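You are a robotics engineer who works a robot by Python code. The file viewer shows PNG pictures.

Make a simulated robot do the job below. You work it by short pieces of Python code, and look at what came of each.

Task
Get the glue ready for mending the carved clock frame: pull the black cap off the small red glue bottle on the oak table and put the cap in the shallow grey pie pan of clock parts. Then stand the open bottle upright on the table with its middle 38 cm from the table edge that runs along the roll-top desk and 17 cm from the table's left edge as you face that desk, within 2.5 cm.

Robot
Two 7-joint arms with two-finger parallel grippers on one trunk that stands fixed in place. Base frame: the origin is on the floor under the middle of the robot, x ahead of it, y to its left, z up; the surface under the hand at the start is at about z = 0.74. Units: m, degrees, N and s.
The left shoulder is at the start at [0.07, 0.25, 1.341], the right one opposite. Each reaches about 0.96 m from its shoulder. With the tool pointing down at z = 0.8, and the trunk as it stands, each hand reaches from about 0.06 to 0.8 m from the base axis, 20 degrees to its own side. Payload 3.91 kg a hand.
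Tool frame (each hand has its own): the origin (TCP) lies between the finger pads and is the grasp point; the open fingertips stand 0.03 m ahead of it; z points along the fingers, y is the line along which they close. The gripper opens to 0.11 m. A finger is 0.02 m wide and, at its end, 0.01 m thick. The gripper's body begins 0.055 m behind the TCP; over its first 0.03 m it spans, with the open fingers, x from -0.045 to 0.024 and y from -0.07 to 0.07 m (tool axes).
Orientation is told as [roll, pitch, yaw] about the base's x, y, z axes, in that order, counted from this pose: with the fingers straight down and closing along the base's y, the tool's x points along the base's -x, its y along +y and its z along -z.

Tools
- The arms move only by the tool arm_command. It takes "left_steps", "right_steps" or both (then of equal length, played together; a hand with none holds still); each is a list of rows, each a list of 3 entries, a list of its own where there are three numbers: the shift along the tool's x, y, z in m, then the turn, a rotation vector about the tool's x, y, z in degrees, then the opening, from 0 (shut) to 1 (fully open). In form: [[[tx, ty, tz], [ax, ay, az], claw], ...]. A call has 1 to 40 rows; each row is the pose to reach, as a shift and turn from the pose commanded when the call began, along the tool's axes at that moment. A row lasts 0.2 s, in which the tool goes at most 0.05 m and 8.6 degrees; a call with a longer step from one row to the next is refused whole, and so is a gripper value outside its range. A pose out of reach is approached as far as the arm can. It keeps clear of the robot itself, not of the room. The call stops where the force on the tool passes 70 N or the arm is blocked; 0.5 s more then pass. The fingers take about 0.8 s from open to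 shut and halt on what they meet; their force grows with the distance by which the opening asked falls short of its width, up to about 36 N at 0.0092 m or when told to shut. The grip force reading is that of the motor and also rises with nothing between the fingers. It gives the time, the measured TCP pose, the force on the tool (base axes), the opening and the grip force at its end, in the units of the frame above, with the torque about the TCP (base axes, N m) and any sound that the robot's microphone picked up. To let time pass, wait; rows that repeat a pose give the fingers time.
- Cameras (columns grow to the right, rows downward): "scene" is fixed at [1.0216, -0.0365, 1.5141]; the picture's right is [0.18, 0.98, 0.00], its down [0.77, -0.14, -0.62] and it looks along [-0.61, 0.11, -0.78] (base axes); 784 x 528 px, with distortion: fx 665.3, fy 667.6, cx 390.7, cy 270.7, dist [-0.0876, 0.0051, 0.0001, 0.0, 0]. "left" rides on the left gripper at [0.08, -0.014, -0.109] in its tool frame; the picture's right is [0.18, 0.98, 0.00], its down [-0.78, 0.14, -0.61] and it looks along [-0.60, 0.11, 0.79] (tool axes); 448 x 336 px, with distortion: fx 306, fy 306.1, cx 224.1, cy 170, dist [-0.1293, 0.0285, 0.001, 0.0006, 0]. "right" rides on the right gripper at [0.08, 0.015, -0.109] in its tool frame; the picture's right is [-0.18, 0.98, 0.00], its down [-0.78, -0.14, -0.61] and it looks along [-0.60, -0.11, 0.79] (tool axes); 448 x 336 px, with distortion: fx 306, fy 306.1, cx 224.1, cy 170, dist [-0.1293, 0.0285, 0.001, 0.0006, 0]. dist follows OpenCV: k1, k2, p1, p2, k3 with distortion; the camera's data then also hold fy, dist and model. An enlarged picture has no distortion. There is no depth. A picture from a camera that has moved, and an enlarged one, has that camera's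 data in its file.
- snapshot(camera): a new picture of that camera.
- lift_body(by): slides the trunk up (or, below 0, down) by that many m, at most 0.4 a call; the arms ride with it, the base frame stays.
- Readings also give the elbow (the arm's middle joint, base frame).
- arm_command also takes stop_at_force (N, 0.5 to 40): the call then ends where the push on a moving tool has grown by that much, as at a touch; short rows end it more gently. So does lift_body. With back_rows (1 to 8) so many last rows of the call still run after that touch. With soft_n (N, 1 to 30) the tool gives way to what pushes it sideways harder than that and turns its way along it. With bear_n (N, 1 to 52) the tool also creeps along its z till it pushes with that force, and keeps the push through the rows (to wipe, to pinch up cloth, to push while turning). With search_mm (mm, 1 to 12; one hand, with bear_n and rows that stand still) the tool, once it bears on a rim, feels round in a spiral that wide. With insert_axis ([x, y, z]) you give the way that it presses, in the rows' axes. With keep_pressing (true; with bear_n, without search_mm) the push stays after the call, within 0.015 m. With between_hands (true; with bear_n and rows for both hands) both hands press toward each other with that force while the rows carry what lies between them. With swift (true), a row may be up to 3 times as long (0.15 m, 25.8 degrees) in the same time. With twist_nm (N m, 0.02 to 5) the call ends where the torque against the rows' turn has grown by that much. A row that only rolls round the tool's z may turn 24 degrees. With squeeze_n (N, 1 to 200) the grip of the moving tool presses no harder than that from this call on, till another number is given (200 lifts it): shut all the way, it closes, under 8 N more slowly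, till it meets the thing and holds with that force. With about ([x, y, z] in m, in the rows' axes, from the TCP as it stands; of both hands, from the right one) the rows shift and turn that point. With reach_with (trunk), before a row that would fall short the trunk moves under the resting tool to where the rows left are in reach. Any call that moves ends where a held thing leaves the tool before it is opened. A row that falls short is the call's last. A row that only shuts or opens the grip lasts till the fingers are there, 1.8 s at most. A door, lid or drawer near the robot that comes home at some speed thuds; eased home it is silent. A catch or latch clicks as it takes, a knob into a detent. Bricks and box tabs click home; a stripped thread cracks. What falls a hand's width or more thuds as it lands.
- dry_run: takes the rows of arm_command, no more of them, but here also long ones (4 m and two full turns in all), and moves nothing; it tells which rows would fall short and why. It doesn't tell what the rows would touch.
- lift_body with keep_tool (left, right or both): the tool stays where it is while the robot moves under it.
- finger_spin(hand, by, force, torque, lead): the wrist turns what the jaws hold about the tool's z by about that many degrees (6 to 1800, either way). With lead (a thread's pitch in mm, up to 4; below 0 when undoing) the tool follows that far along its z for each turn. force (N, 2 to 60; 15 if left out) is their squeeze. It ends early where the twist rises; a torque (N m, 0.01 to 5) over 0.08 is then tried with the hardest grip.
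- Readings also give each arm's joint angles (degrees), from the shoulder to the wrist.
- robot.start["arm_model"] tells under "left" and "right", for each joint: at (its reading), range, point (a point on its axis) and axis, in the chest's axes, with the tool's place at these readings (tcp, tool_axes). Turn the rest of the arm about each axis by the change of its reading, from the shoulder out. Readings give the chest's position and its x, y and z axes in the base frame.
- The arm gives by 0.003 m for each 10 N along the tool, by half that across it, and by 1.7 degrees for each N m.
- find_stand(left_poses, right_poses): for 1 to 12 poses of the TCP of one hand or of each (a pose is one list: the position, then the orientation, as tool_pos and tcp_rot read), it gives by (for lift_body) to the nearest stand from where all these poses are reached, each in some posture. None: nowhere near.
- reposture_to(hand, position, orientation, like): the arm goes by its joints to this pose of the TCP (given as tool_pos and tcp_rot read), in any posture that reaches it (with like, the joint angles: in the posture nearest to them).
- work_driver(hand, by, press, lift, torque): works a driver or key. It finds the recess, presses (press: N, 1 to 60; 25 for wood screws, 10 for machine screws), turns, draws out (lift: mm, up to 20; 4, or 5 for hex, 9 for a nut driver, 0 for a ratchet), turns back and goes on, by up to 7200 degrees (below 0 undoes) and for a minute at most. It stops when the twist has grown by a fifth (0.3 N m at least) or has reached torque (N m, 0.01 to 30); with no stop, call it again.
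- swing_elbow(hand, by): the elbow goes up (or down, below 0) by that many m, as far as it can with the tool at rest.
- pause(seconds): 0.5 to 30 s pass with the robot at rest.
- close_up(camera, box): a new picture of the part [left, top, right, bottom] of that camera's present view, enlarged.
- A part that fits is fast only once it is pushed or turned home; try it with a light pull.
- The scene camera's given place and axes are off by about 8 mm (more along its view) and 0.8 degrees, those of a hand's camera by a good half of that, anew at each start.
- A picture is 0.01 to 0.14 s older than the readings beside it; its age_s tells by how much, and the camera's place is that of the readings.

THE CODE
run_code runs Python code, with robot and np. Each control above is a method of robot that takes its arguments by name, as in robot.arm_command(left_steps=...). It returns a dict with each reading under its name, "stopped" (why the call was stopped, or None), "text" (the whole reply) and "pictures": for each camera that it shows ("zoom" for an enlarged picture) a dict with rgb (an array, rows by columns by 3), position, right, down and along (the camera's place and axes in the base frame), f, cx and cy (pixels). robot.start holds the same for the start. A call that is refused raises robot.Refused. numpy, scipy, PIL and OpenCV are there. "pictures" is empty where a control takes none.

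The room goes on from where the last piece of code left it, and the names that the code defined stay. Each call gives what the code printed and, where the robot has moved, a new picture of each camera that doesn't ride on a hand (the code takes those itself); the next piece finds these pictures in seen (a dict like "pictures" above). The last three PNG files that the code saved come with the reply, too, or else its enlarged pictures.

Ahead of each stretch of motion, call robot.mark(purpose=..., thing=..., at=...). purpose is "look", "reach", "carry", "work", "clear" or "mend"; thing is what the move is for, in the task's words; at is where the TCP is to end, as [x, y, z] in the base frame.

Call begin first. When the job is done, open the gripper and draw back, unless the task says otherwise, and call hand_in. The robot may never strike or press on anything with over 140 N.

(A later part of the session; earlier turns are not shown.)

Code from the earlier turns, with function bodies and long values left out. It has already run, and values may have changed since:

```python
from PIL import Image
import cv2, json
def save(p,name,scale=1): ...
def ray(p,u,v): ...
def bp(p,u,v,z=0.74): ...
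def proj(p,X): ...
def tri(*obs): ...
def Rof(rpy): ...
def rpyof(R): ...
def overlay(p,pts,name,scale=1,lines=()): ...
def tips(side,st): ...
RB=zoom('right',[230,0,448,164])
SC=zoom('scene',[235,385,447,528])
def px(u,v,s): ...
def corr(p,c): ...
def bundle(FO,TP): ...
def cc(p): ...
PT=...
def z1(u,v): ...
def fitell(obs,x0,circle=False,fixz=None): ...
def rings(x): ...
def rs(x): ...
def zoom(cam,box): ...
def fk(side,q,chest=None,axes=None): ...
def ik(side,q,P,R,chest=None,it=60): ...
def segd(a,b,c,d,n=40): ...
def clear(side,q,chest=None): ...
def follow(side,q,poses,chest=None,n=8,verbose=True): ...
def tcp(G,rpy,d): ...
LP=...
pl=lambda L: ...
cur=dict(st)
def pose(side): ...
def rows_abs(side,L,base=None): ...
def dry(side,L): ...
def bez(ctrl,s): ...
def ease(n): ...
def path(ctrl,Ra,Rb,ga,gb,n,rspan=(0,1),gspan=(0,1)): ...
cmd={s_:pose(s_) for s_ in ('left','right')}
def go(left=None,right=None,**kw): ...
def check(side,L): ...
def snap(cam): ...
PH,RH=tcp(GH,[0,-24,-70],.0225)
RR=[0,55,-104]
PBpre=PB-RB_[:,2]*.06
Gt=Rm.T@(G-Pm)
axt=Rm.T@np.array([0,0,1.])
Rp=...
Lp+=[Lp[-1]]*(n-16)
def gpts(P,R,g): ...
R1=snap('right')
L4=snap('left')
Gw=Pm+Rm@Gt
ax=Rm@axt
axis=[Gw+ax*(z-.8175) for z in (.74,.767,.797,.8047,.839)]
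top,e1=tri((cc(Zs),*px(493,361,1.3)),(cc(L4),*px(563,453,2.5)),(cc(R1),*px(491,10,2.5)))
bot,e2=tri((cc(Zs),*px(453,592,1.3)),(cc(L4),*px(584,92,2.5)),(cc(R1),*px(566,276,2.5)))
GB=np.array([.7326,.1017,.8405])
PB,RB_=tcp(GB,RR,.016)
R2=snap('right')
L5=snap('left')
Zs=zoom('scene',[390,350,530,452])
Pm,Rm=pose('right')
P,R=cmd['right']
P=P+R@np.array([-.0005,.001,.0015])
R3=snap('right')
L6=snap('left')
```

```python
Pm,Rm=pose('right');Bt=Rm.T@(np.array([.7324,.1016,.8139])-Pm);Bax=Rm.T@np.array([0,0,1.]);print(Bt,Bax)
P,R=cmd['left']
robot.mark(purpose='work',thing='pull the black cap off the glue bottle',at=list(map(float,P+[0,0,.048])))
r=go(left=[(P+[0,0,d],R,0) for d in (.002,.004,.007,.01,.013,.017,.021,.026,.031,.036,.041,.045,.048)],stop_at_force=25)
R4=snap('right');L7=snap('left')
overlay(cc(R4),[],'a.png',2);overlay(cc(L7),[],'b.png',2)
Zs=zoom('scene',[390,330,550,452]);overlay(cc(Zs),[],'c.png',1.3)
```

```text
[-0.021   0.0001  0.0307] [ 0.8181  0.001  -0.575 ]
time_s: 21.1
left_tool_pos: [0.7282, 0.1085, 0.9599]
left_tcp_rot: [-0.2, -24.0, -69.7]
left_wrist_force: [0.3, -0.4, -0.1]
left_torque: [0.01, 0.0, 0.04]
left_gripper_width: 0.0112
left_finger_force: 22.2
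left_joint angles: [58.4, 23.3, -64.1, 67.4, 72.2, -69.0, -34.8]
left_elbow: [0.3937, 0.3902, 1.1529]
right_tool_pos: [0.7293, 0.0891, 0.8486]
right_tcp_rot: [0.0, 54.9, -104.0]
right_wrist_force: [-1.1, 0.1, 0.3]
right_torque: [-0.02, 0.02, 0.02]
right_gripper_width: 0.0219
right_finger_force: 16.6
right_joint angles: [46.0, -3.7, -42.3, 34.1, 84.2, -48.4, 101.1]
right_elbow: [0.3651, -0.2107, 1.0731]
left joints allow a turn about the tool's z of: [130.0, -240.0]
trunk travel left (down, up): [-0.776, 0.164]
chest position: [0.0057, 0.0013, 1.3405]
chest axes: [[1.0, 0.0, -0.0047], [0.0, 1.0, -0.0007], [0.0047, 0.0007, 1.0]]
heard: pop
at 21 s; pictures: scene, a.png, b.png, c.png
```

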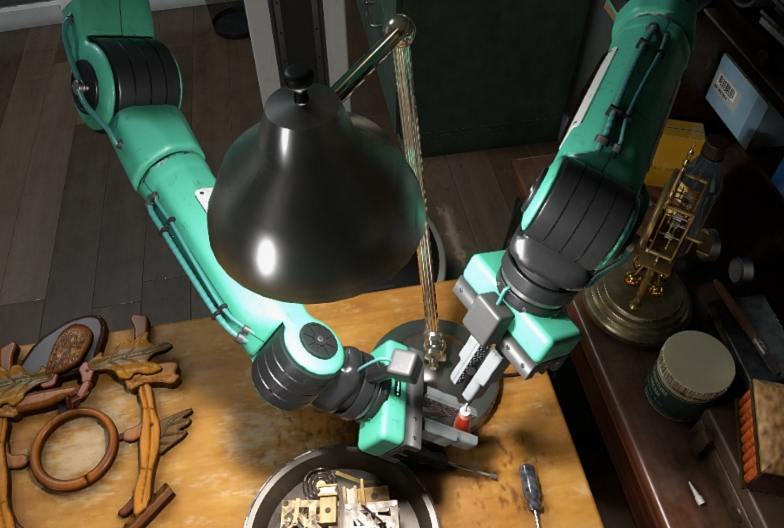

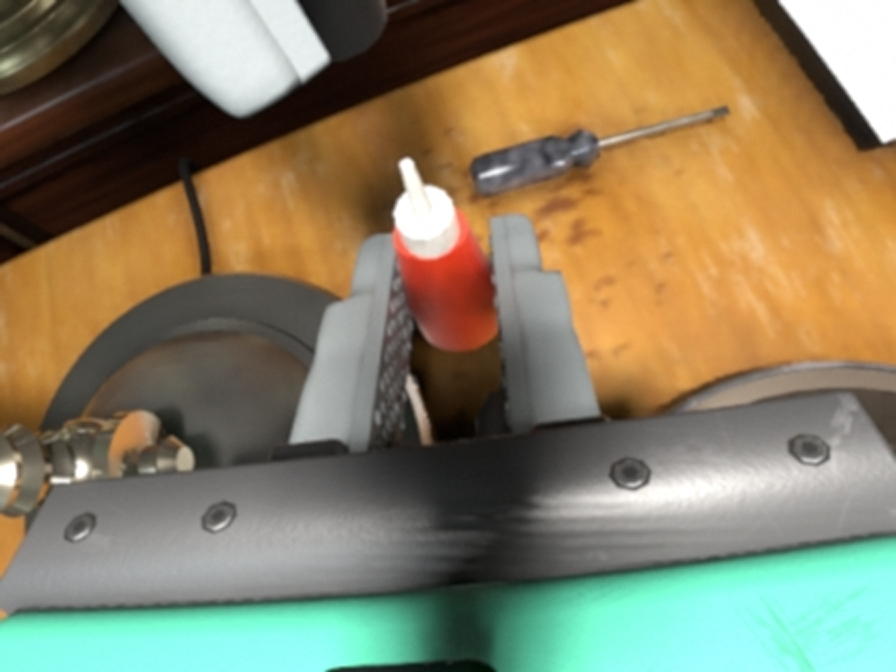

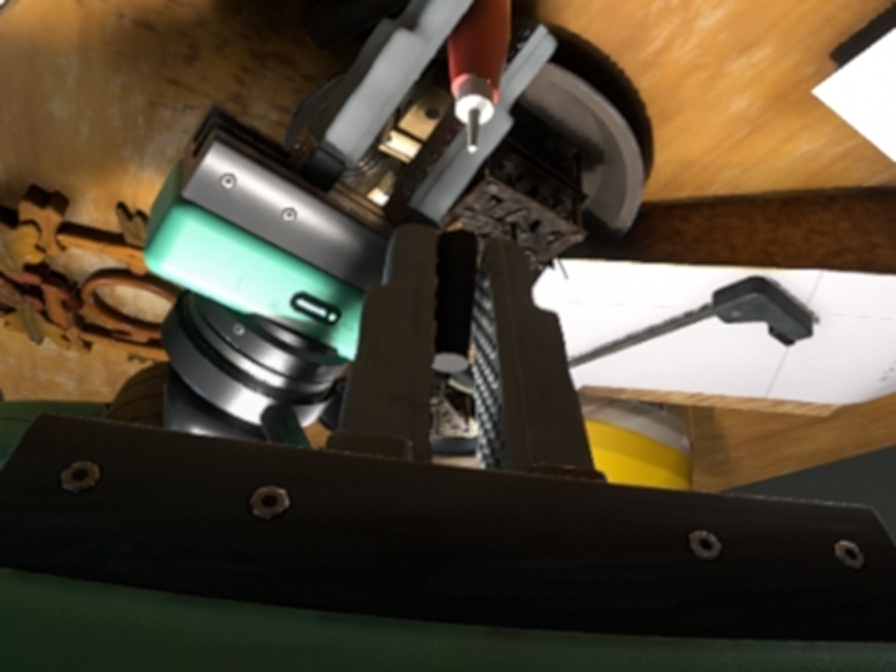

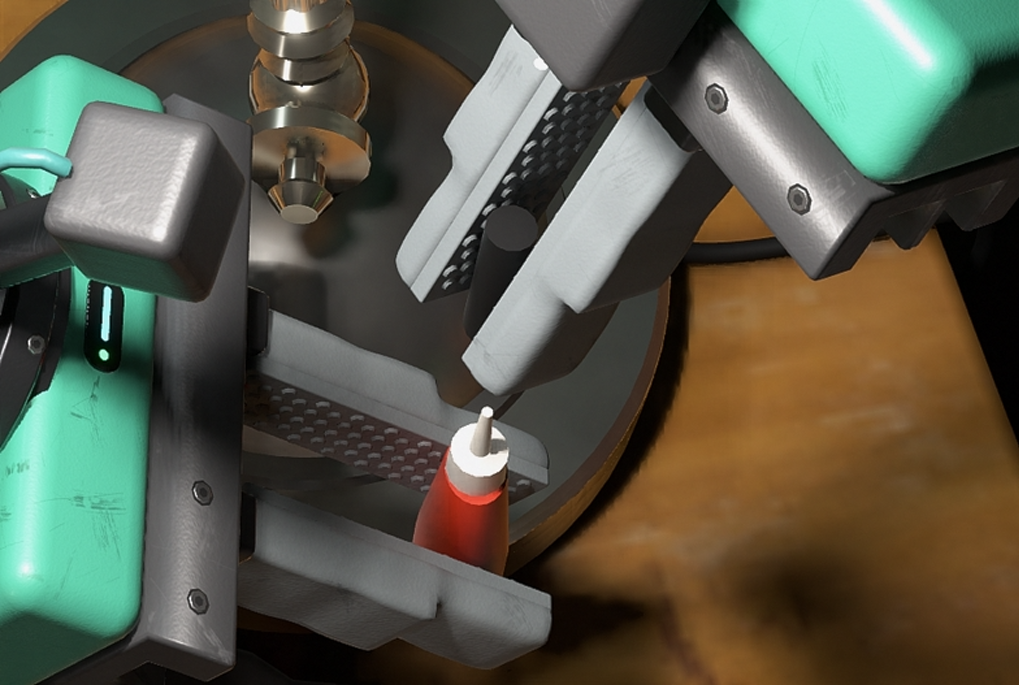

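```python
def ortho(p,z,xr,yr,res=.0002):
    xs=np.arange(xr[0],xr[1],res);ys=np.arange(yr[0],yr[1],res)
    X,Y=np.meshgrid(xs,ys,indexing='ij');q=proj(p,np.stack([X.ravel(),Y.ravel(),np.full(X.size,z)],1)).reshape(*X.shape,2).astype(np.float32)
    im=cv2.remap(np.asarray(p['rgb']).astype(np.uint8),q[...,0],q[...,1],cv2.INTER_CUBIC)
    im=(255*(im/255.)**.6).astype(np.uint8)
    for x in np.arange(np.ceil(xr[0]/.02)*.02,xr[1],.02):
        cv2.putText(im,'%.2f'%x,(0,int((x-xr[0])/res)+4),0,.45,(0,255,255),1)
        for y in np.arange(np.ceil(yr[0]/.02)*.02,yr[1],.02):
            cv2.circle(im,(int((y-yr[0])/res),int((x-xr[0])/res)),2,(0,255,255),-1)
            cv2.putText(im,'%.2f'%y,(int((y-yr[0])/res)-15,12),0,.45,(0,255,255),1)
    return im
LZ=zoom('left',[200,10,360,140])
im=(255*(np.asarray(LZ['rgb'])/255.)**.55).astype(np.uint8);Image.fromarray(im).resize((1120,832),Image.LANCZOS).save('b.png')
Image.fromarray(np.hstack([ortho(cc(p),.744,(.71,.89),(-.03,.08),.00025) for p in (L4,LZ,SC)])).save('a.png')
```

```text
at 21 s; pictures: b.png, a.png
```

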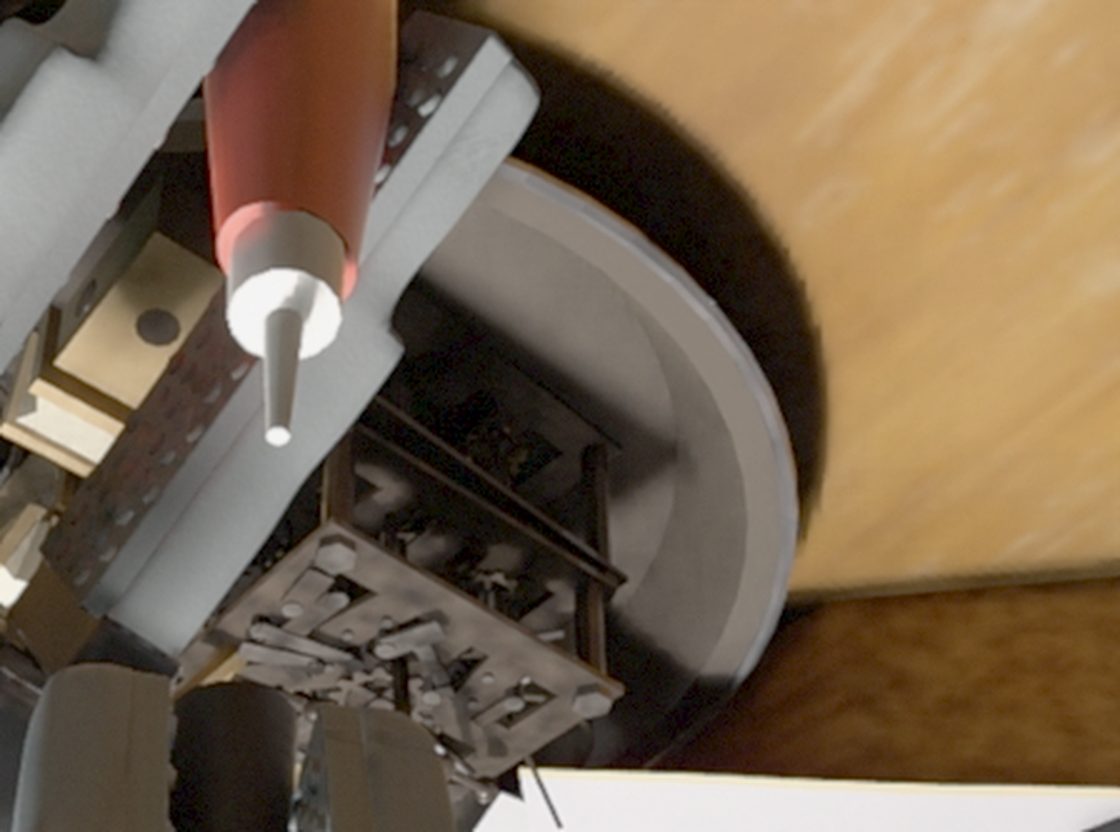

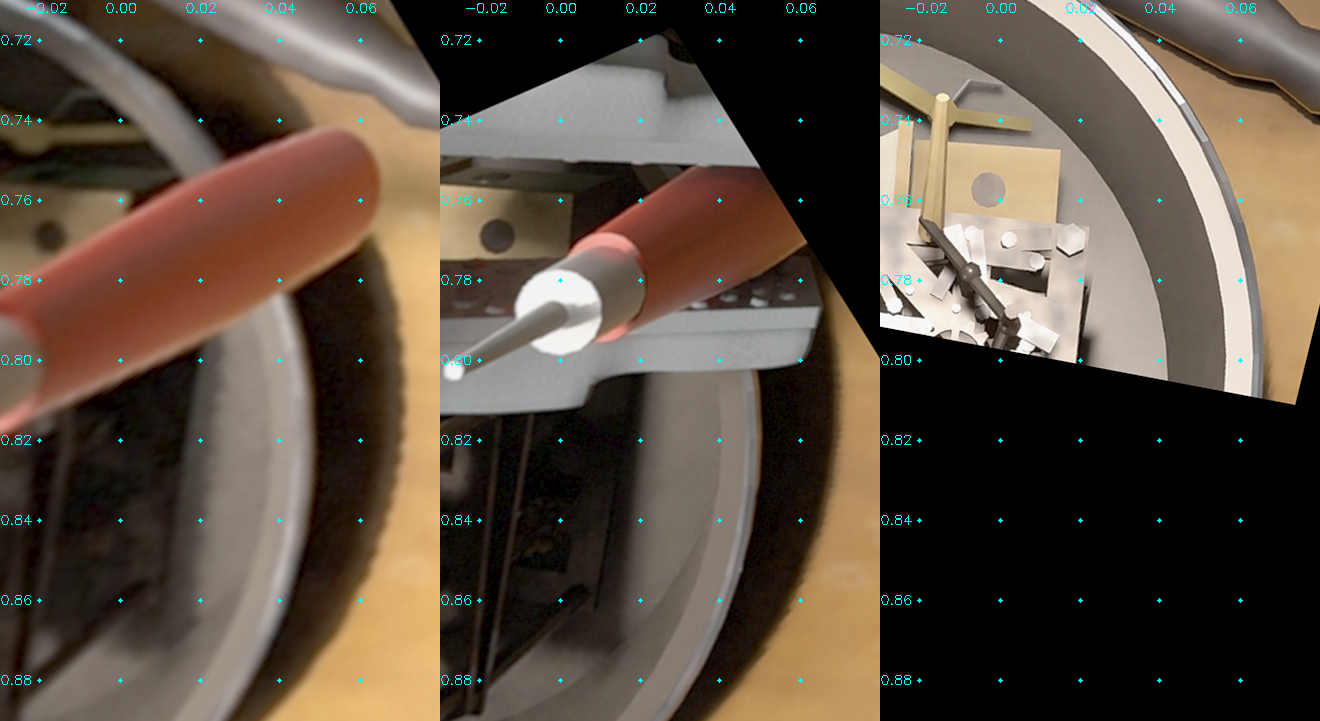

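```python
print('hex2',tri((cc(SC),*px(876,644,1.5)),(cc(RB),*px(965,545,2.5)),(cc(LZ),*px(335,556,2.5))))
print('corners',bp(cc(LZ),*px(328,525,2.5),.811),bp(cc(LZ),*px(624,690,2.5),.811),bp(cc(LZ),*px(622,447,2.5),.746),bp(cc(LZ),*px(626,579,2.5),.778))
print('bellows',bp(cc(SC),*px(846,548,1.5),.7593),bp(cc(SC),*px(855,628,1.5),.7593))
pc=np.array([.8048,-.0473])
def dbox(Q,c,h,a):
    d=Q-c;ca,sa=np.cos(a),np.sin(a);l=np.stack([d[:,0]*ca+d[:,1]*sa,-d[:,0]*sa+d[:,1]*ca,d[:,2]],1);q=np.abs(l)-h
    return np.linalg.norm(np.maximum(q,0),axis=1)+np.minimum(q.max(1),0)
def dseg(p,a,b):
    a,b=np.array(a),np.array(b);t=np.clip((p-a)@(b-a)/((b-a)@(b-a)),0,1);return np.linalg.norm(p-a-t[:,None]*(b-a),axis=1)
def dpan(Q):
    p=np.stack([np.linalg.norm(Q[:,:2]-pc,axis=1),Q[:,2]],1)
    d=np.minimum(dseg(p,[.089,.744],[.101,.7665]),dseg(p,[.101,.7665],[.111,.7675]))
    return np.where(p[:,1]<np.interp(p[:,0],[.089,.101],[.70,.7665])*0+np.interp(p[:,0],[.0889,.089,.101],[.70,.744,.7665]),-d,d)
a6=np.radians(-6)
def dall(Q): return np.array([dpan(Q).min(),dbox(Q,np.array([.822,-.0145,.78]),np.array([.036,.028,.034]),a6).min(),dbox(Q,np.array([.762,-.012,.752]),np.array([.011,.026,.008]),0).min()])
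fp=np.array([[x,s*y,z] for s in(-1,1) for z in np.linspace(-.04,.03,29) for x in(-.01,0,.01) for y in (.0056,.012,.0095+(.009 if z>.005 else .017))])
capb=np.array([.006,0,.0337]);up=np.array([-.407,0,-.914]);sx_=np.array([.914,0,-.407])
cp=np.array([capb+up*h+.0055*(np.cos(a)*sx_+np.sin(a)*np.array([0,1,0])) for h in (0,.017,.035) for a in np.linspace(0,6.28,9)])
Q0=np.vstack([fp,cp]);sh_=np.array([.07,.25,1.341])
for dz in (.001,.005,.01,.015):
  out=[]
  for t in (20,24,28,32,36,40):
    for ps in (-90,-80,-70,-60,-50):
        R=Rof([0,-t,ps]);Qr=(Q0-capb)@R.T
        for x in np.arange(.755,.811,.005):
            for y in np.arange(.02,.042,.002):
                c=np.array([x,y,.7443+dz]);d=dall(Qr+c);W=c-R@capb-R[:,2]*.19
                out.append((round(d.min(),4),t,ps,round(x,3),round(y,3),round(np.linalg.norm(W-sh_),3)))
  out.sort(reverse=True);print(dz,np.array(out[0]),np.array([o for o in out if o[5]<.772][0]),np.array([o for o in out if o[5]<.795][0]))
print(np.linalg.norm(LP[3][0]-LP[3][1][:,2]*.19-sh_))
```

```text
hex2 (array([0.7927, 0.0134, 0.8118]), [0.0005333969694172006, 0.0002573923897228968, 0.0005545329781983202])
corners [0.7886 0.0185 0.811 ] [0.8558 0.013  0.811 ] [0.8607 0.0105 0.746 ] [0.8621 0.0081 0.778 ]
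bellows [0.7533 0.0142 0.7593] [0.7705 0.013  0.7593]
0.001 [  0.0025  28.     -90.       0.805    0.032    0.843 ] [ -0.001  32.    -50.      0.785   0.026   0.77 ] [  0.0012  24.     -60.       0.785    0.028    0.791 ]
0.005 [  0.0038  24.     -90.       0.805    0.034    0.84  ] [  0.0007  32.     -60.       0.775    0.028    0.771 ] [  0.002  40.    -70.      0.785   0.026   0.792]
0.01 [  0.0049  28.     -90.       0.805    0.034    0.838 ] [  0.0026  36.     -60.       0.78     0.028    0.77  ] [  0.0044  32.     -70.       0.785    0.03     0.791 ]
0.015 [  0.0065  28.     -90.       0.805    0.036    0.836 ] [  0.0056  32.     -60.       0.77     0.026    0.762 ] [  0.0058  32.     -70.       0.775    0.03     0.78  ]
0.7687490752623941
at 21 s; pictures: none, as the robot has not moved
```

```python
TG=np.array([.4615+.17,.2525-.38])
Pr,Rr=cmd['right'];Pl,Rl=cmd['left']
RT=Rof([0,55,-104]);PT_h=np.r_[TG,.821]-RT@Bt
RC=Rof([0,-30,-72]);CB=np.array([.787,.031,.7443]);PC_h=CB+[0,0,.078]-RC@capb
n=20
Rp=path([Pr,Pr+[-.008,-.06,.022],np.array([.67,-.09,PT_h[2]+.012]),PT_h],Rr,RT,0,0,16);Rp+=[Rp[-1]]*4
Lp=[(Pl,Rl,0)]*6+path([Pl,Pl+[.035,-.03,0],PC_h+[0,.005,.05],PC_h],Rl,RC,0,0,14)
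check('right',Rp);check('left',Lp)
from scipy.spatial.distance import cdist
bt=lambda P,R:np.array([P+R@(Bt+Bax*h) for h in np.linspace(0,.082,9)])
print('hands',min(cdist(gpts(a[0],a[1],.1),np.vstack([gpts(b[0],b[1],.2),bt(b[0],b[1])])).min() for a,b in zip(Lp,Rp)))
print('pin',min(np.linalg.norm(gpts(x[0],x[1],.2)-PT['pin'],axis=1).min() for x in Rp),min(np.linalg.norm(gpts(x[0],x[1],.1)-PT['pin'],axis=1).min() for x in Lp+[(PC_h-[0,0,.078],RC,0)]))
print('wing',min(np.linalg.norm(gpts(x[0],x[1],.2)-[.64,.09,.835],axis=1).min() for x in Rp))
print(robot.dry_run(left_steps=rows_abs('left',Lp,cmd['left']),right_steps=rows_abs('right',Rp,cmd['right']))['text'],np.linalg.norm(PC_h-RC[:,2]*.19-sh_))
```

```text
right [ 27.  28. -37.  74.  89. -56. 107.] [ 0.2449 -0.4236  1.0257] {'post': (0.04, 'body'), 'uarm': (0.185, 'cam'), 'shade': (0.055, 'cam'), 'clock': (0.282, 'body')}
left [ 59.   2. -60.  25.  79. -56. -63.] [0.4172 0.2442 1.1416] {'post': (0.052, 'fore'), 'uarm': (0.094, 'fore'), 'shade': (0.06, 'fore'), 'clock': (0.087, 'fore')}
hands 0.030744932738104577
pin 0.02795520066727673 0.03233849453640517
wing 0.05052674125423633
every row is in reach 0.7651145143949347
at 21 s; pictures: scene
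```

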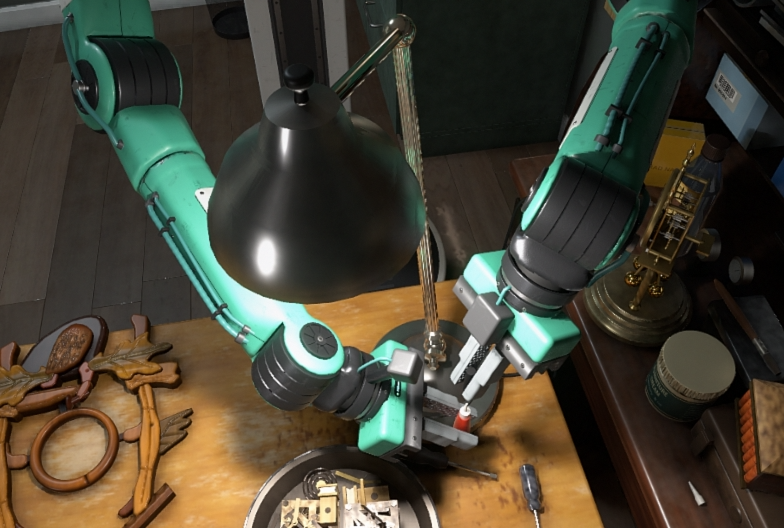

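```python
robot.mark(purpose='carry',thing='black cap to the grey pie pan',at=list(map(float,PC_h-[0,0,.074])))
r=go(left=Lp,right=Rp)
R5=snap('right');L8=snap('left')
Pm,Rm=pose('left');cb=Pm+Rm@capb;print('cap bottom',cb,clear('left',cur['left_joint angles'],cur['chest position']))
drop=[np.array([cb,[cb[0],cb[1],.7443]])]
overlay(cc(R5),[np.r_[TG,.74]],'a.png',2);overlay(cc(L8),[CB],'b.png',2.5,drop)
Zs=zoom('scene',[320,400,510,528]);overlay(cc(Zs),[CB],'c.png',1.3,drop+tips('left',cur))
```

```text
time_s: 26.2
left_tool_pos: [0.7818, 0.0419, 0.858]
left_tcp_rot: [0.0, -29.8, -71.9]
left_wrist_force: [-0.9, -0.3, 0.6]
left_torque: [-0.01, 0.01, -0.03]
left_gripper_width: 0.0112
left_finger_force: 20.8
left_joint angles: [58.1, 2.5, -58.9, 27.8, 77.1, -56.7, -61.4]
left_elbow: [0.4137, 0.2498, 1.1394]
right_tool_pos: [0.6284, -0.1404, 0.8564]
right_tcp_rot: [0.0, 54.9, -104.0]
right_wrist_force: [-0.1, -0.1, 0.0]
right_torque: [0.0, 0.0, -0.02]
right_gripper_width: 0.0219
right_finger_force: 16.7
right_joint angles: [27.0, 28.2, -38.5, 74.6, 89.8, -55.2, 107.7]
right_elbow: [0.2458, -0.4306, 1.0302]
left joints allow a turn about the tool's z of: [110.0, -230.0]
right joints allow a turn about the tool's z of: [60.0, -280.0]
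trunk travel left (down, up): [-0.776, 0.164]
chest position: [0.006, -0.001, 1.3419]
chest axes: [[1.0, 0.0, -0.0043], [0.0, 1.0, 0.0004], [0.0043, -0.0004, 1.0]]
cap bottom [0.7854 0.0309 0.8258] {'post': (0.053, 'fore'), 'uarm': (0.096, 'fore'), 'shade': (0.078, 'fore'), 'clock': (0.117, 'fore')}
at 26 s; pictures: scene, a.png, b.png, c.png
```

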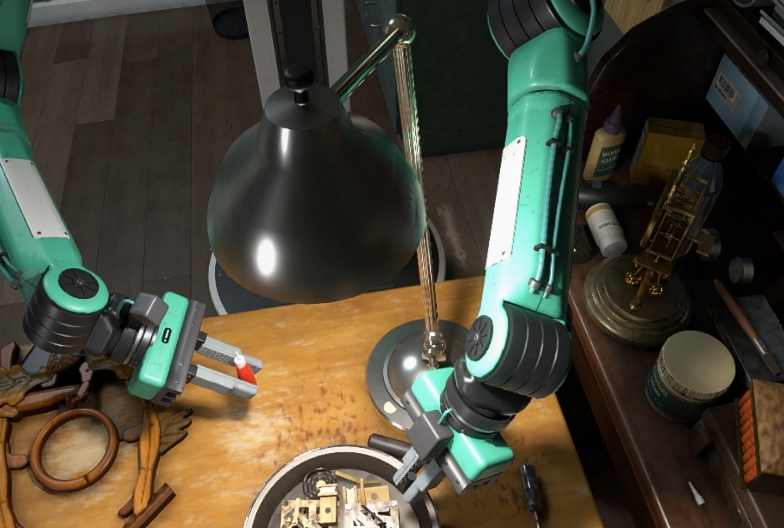

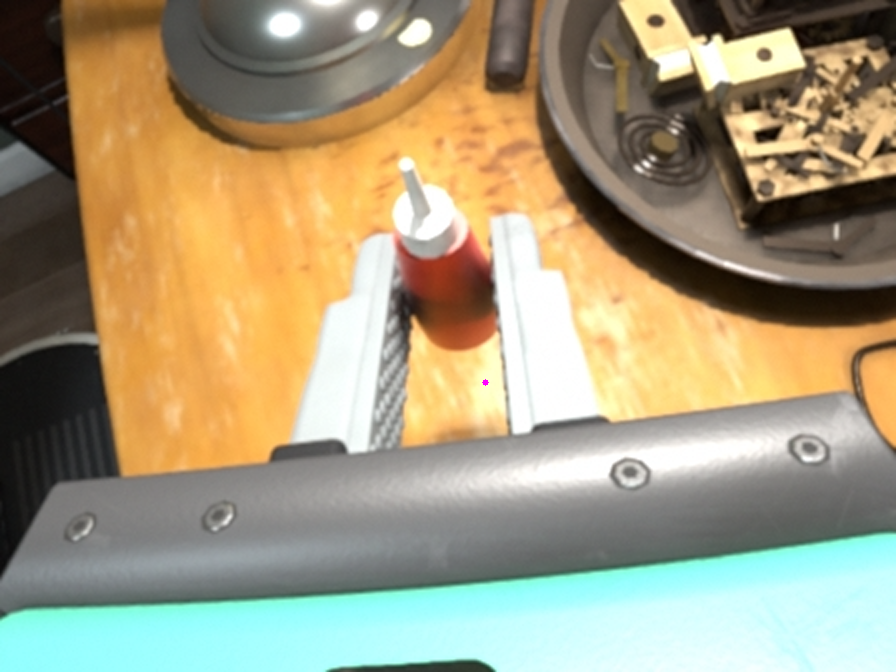

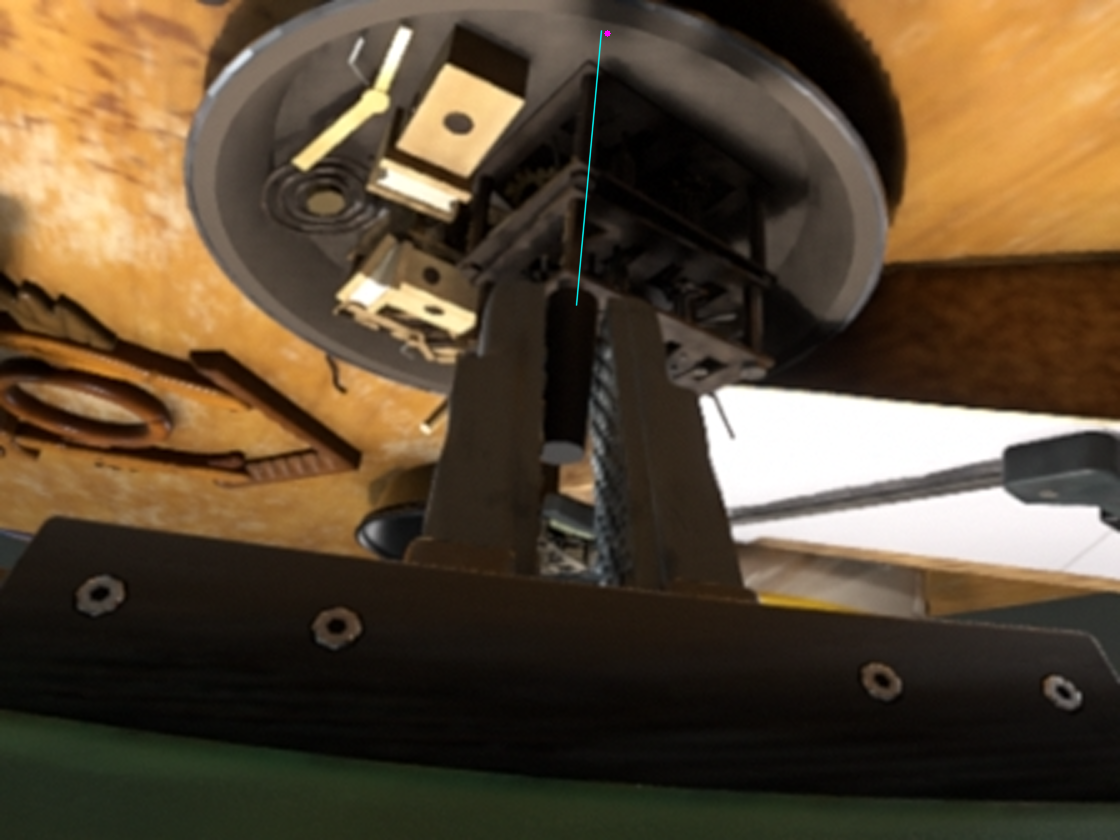

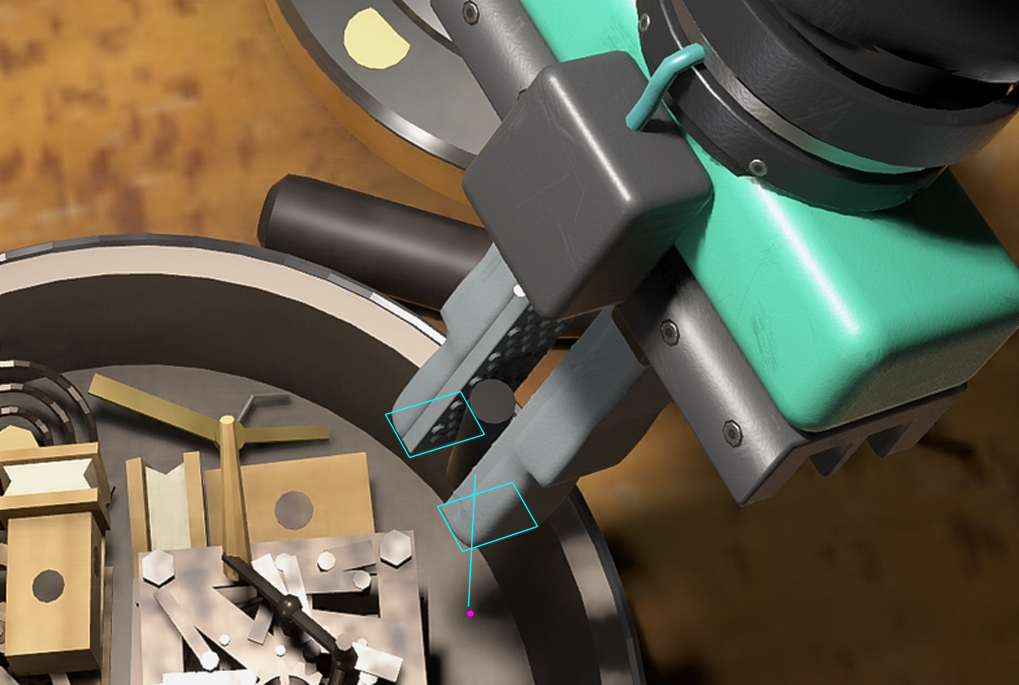

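```python
for d in (0,.02,.04,.06,.068,.074,.078): print(d,dall(Pm-[0,0,d]+Q0@Rm.T))
r=robot.lift_body(by=-.068,stop_at_force=4);print(r['text']);old=dict(cur);cur.update({k:v for k,v in r.items() if k!='pictures'})
dch=np.array(cur['chest position'])-old['chest position'];print(dch)
for s_ in cmd: cmd[s_]=(cmd[s_][0]+[0,0,dch[2]],cmd[s_][1])
L9=snap('left');R6=snap('right')
Pm,Rm=pose('left');cb=Pm+Rm@capb;print('cap bottom',cb,dall(Pm+Q0@Rm.T),cmd['left'][0])
overlay(cc(L9),[CB],'b.png',2.5)
Zs=zoom('scene',[350,430,495,528]);overlay(cc(Zs),[CB],'c.png',1.3,tips('left',cur))
```

```text
0 [0.0606 0.0152 0.0679]
0.02 [0.0415 0.0055 0.0487]
0.04 [0.0237 0.0046 0.0305]
0.06 [0.0107 0.0046 0.0144]
0.068 [0.0068 0.0046 0.0089]
0.074 [0.0039 0.0046 0.0029]
0.078 [ 0.002   0.0046 -0.0003]
time_s: 30.9
left_tool_pos: [0.7817, 0.0428, 0.7896]
left_tcp_rot: [-0.2, -30.1, -71.7]
left_wrist_force: [0.1, 0.5, -0.1]
left_torque: [0.01, 0.0, 0.0]
left_gripper_width: 0.0112
left_finger_force: 21.2
left_joint angles: [58.7, 2.4, -61.0, 26.8, 79.9, -56.1, -62.1]
left_elbow: [0.4191, 0.2484, 1.0724]
right_tool_pos: [0.6281, -0.1404, 0.7892]
right_tcp_rot: [0.0, 54.9, -104.0]
right_wrist_force: [-0.1, -0.4, 0.1]
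right_torque: [0.01, 0.0, -0.01]
right_gripper_width: 0.0216
right_finger_force: 15.9
right_joint angles: [27.2, 28.3, -39.0, 74.3, 90.2, -54.8, 107.5]
right_elbow: [0.2466, -0.4284, 0.9649]
trunk travel left (down, up): [-0.708, 0.232]
chest position: [0.0053, -0.0, 1.2743]
chest axes: [[1.0, 0.0, -0.0044], [0.0, 1.0, 0.0007], [0.0044, -0.0007, 1.0]]
[-0.0007  0.001  -0.0676]
cap bottom [0.7853 0.0316 0.7574] [0.0059 0.0054 0.0087] [0.7834 0.0421 0.7869]
at 31 s; pictures: scene, b.png, c.png
```

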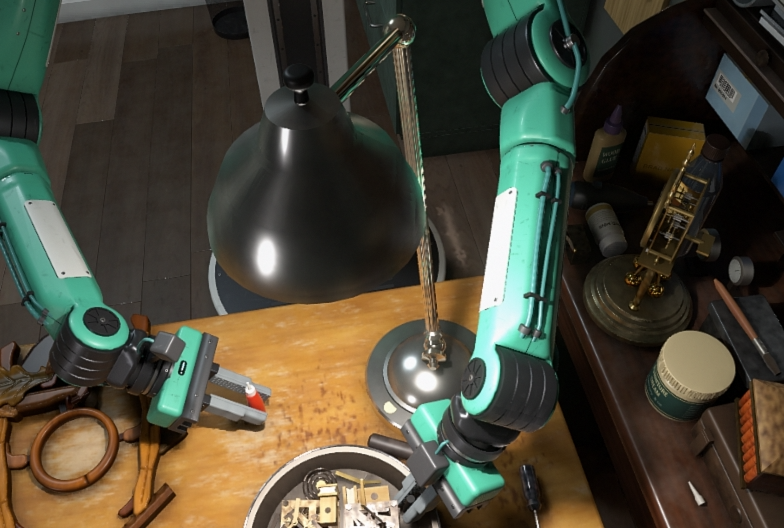

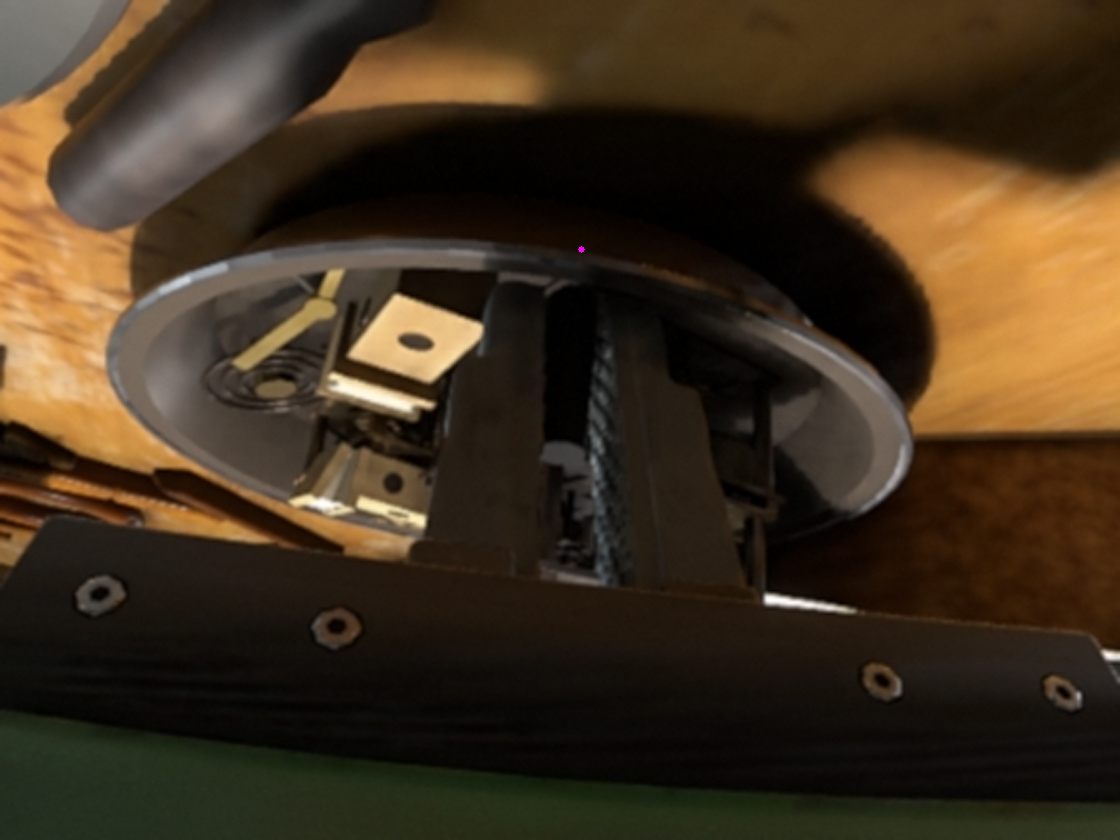

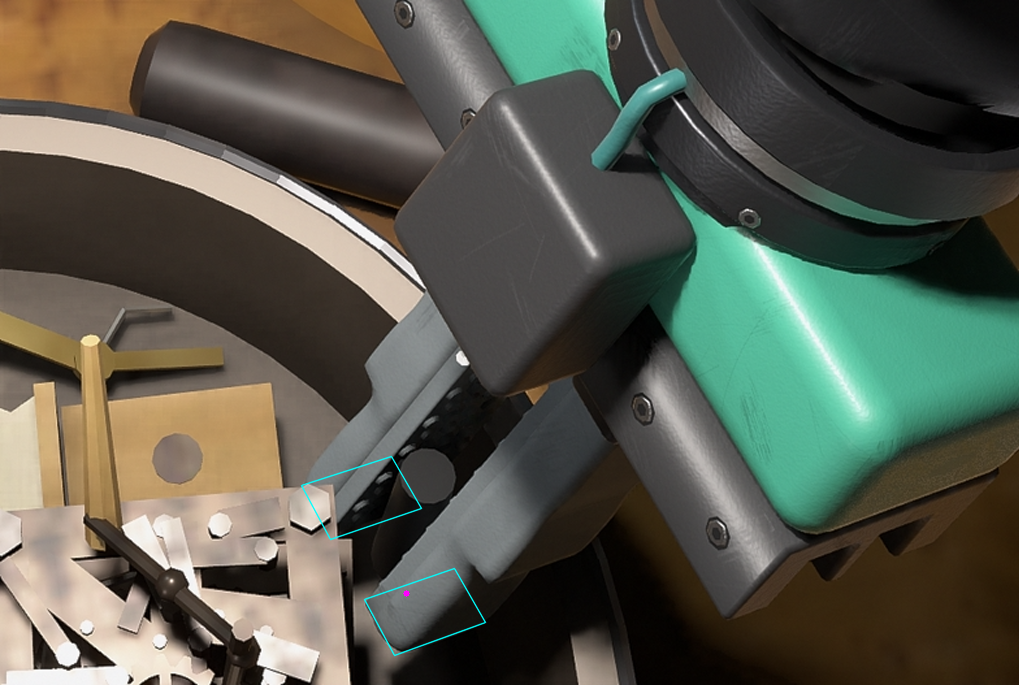

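```python
P,R=cmd['left'];D=np.array([.002,-.0005,-.008])
print(dall(Pm+D+Q0@Rm.T),dall(P+D+[-.0007,.001,0]+Q0@R.T))
r=go(left=[(P+D*s,R,0) for s in (.3,.6,.85,1)],stop_at_force=2.5)
Pm,Rm=pose('left');cb=Pm+Rm@capb;print('cap bottom',cb,dall(Pm+Q0@Rm.T))
if cb[2]<.753 and np.linalg.norm(cur['left_wrist_force'])<3:
    P,R=cmd['left']
    robot.mark(purpose='clear',thing='black cap in the pie pan',at=[.755,.13,.90])
    r=go(left=[(P,R,.165),(P,R,.165)])
L10=snap('left');overlay(cc(L10),[],'b.png',2)
Zs=zoom('scene',[350,430,495,528]);overlay(cc(Zs),[],'c.png',1.3)
```

```text
[0.0025 0.0035 0.0009] [0.001  0.0027 0.0015]
time_s: 32.3
left_tool_pos: [0.7839, 0.0409, 0.7805]
left_tcp_rot: [-0.2, -30.1, -71.7]
left_wrist_force: [1.0, -0.6, 0.0]
left_torque: [0.01, 0.0, 0.0]
left_gripper_width: 0.0112
left_finger_force: 21.7
left_joint angles: [59.2, 0.2, -60.1, 21.9, 80.6, -55.4, -65.4]
left_elbow: [0.4199, 0.2346, 1.0769]
right_tool_pos: [0.6279, -0.1409, 0.7889]
right_tcp_rot: [0.0, 54.9, -104.1]
right_wrist_force: [-0.8, -0.5, -0.1]
right_torque: [0.01, -0.03, 0.0]
right_gripper_width: 0.0216
right_finger_force: 16.8
right_joint angles: [27.2, 28.3, -39.0, 74.3, 90.2, -54.8, 107.5]
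right_elbow: [0.2466, -0.4284, 0.9649]
left joints allow a turn about the tool's z of: [100.0, -240.0]
trunk travel left (down, up): [-0.708, 0.232]
chest position: [0.0053, -0.0003, 1.2743]
chest axes: [[1.0, 0.0001, -0.0044], [0.0, 1.0, 0.001], [0.0044, -0.001, 1.0]]
cap bottom [0.7875 0.0297 0.7483] [0.0032 0.0031 0.0007]
time_s: 33.1
left_tool_pos: [0.7842, 0.0409, 0.7802]
left_tcp_rot: [-0.2, -30.1, -71.7]
left_wrist_force: [0.2, 0.1, -0.7]
left_mean force: [0.13, 0.17, 0.34]
left_torque: [0.02, -0.02, -0.01]
left_gripper_width: 0.0181
left_finger_force: 0.0
left_joint angles: [59.3, -0.1, -60.0, 21.1, 80.7, -55.4, -65.8]
left_elbow: [0.4196, 0.2324, 1.0816]
right_tool_pos: [0.6279, -0.1408, 0.7889]
right_tcp_rot: [0.0, 54.9, -104.0]
right_wrist_force: [-0.6, -0.5, -0.7]
right_mean force: [0.02, 0.15, -0.19]
right_torque: [-0.02, -0.05, 0.03]
right_gripper_width: 0.0216
right_finger_force: 15.9
right_joint angles: [27.2, 28.3, -39.0, 74.3, 90.2, -54.8, 107.5]
right_elbow: [0.2466, -0.4284, 0.9649]
left joints allow a turn about the tool's z of: [100.0, -240.0]
trunk travel left (down, up): [-0.708, 0.232]
chest position: [0.0053, -0.0002, 1.2743]
chest axes: [[1.0, 0.0, -0.0044], [0.0, 1.0, 0.0009], [0.0044, -0.0009, 1.0]]
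at 33 s; pictures: scene, b.png, c.png
```

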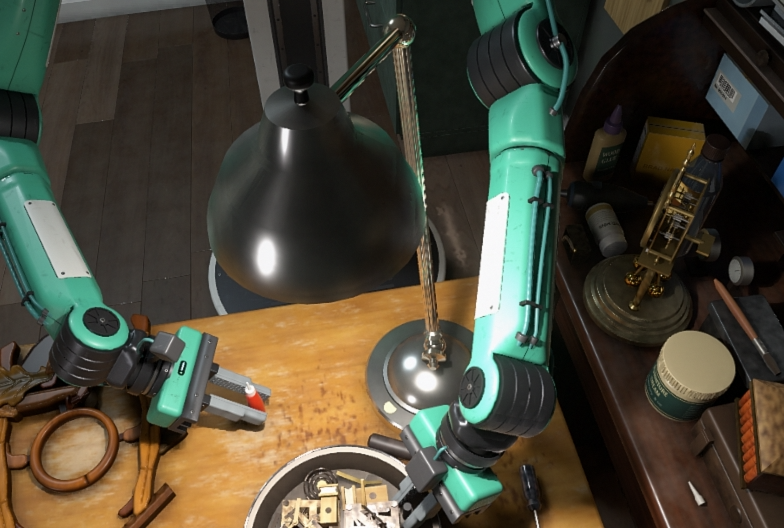

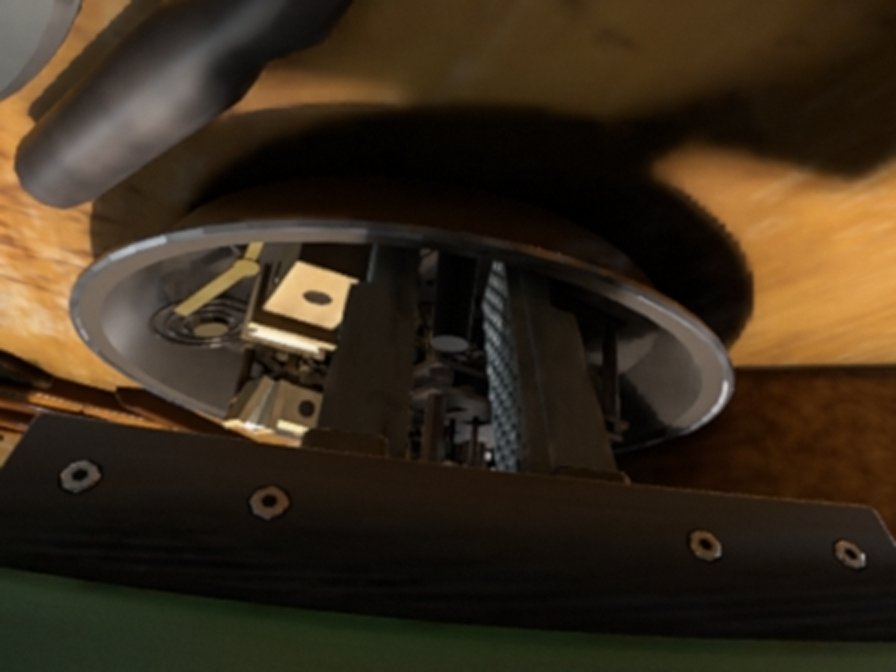

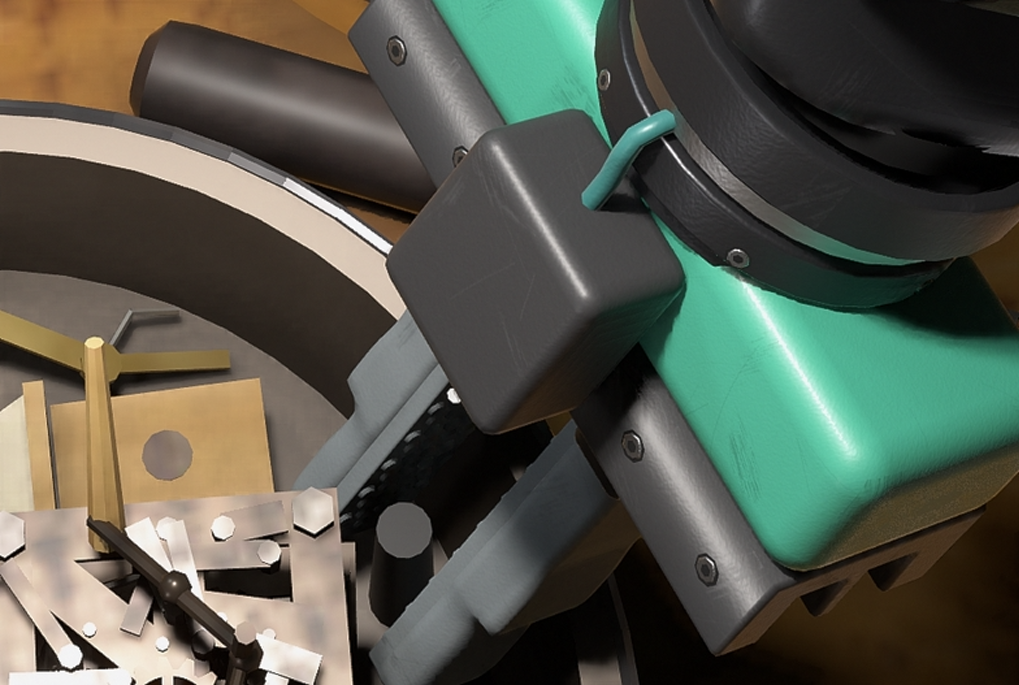

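```python
P,R=cmd['left'];Pe=np.array([.745,.115,.93])
Lp=path([P,P+[-.002,.008,.07],Pe+[.015,-.035,-.03],Pe],R,R,.165,.6,13,gspan=(.45,1))
check('left',Lp)
robot.mark(purpose='clear',thing='black cap in the pie pan',at=list(map(float,Pe)))
r=go(left=Lp)
Zs=zoom('scene',[300,430,445,528]);overlay(cc(Zs),[],'c.png',1.2)
Zt=zoom('scene',[130,340,310,461]);
Pm,Rm=pose('right');bb=Pm+Rm@Bt;print('bottle base',bb,Rm@Bax,TG)
overlay(cc(Zt),[bb,bb+Rm@Bax*.081,np.r_[TG,.74]],'b.png',1.3)
R7=snap('right');overlay(cc(R7),[],'a.png',2,[np.array([[.4615,y,.74] for y in np.linspace(-.13,.1,8)])])
```

```text
left [ 60.  24. -61.  66.  78. -68. -41.] [0.3952 0.3989 1.096 ] {'post': (0.036, 'fore'), 'uarm': (0.126, 'fore'), 'shade': (0.095, 'fore'), 'clock': (0.038, 'fore')}
time_s: 36.6
left_tool_pos: [0.7433, 0.1142, 0.9313]
left_tcp_rot: [0.3, -29.9, -72.2]
left_wrist_force: [-0.2, 0.0, -0.6]
left_torque: [0.01, 0.01, 0.01]
left_gripper_width: 0.0649
left_finger_force: 0.2
left_joint angles: [59.8, 24.6, -60.8, 66.9, 77.8, -68.5, -40.8]
left_elbow: [0.398, 0.4006, 1.0925]
right_tool_pos: [0.6278, -0.1401, 0.7887]
right_tcp_rot: [0.0, 54.9, -104.0]
right_wrist_force: [-0.1, 0.0, -0.5]
right_torque: [0.0, 0.0, 0.03]
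right_gripper_width: 0.0216
right_finger_force: 16.4
right_joint angles: [27.2, 28.4, -39.0, 74.5, 90.2, -54.9, 107.7]
right_elbow: [0.244, -0.432, 0.9595]
left joints allow a turn about the tool's z of: [130.0, -220.0]
trunk travel left (down, up): [-0.708, 0.232]
chest position: [0.0055, -0.0011, 1.2741]
chest axes: [[1.0, 0.0, -0.0042], [0.0, 1.0, 0.0002], [0.0042, -0.0002, 1.0]]
bottle base [ 0.631  -0.1275  0.7539] [ 0.001  -0.0002  1.    ] [ 0.6315 -0.1275]
at 37 s; pictures: scene, c.png, b.png, a.png
```

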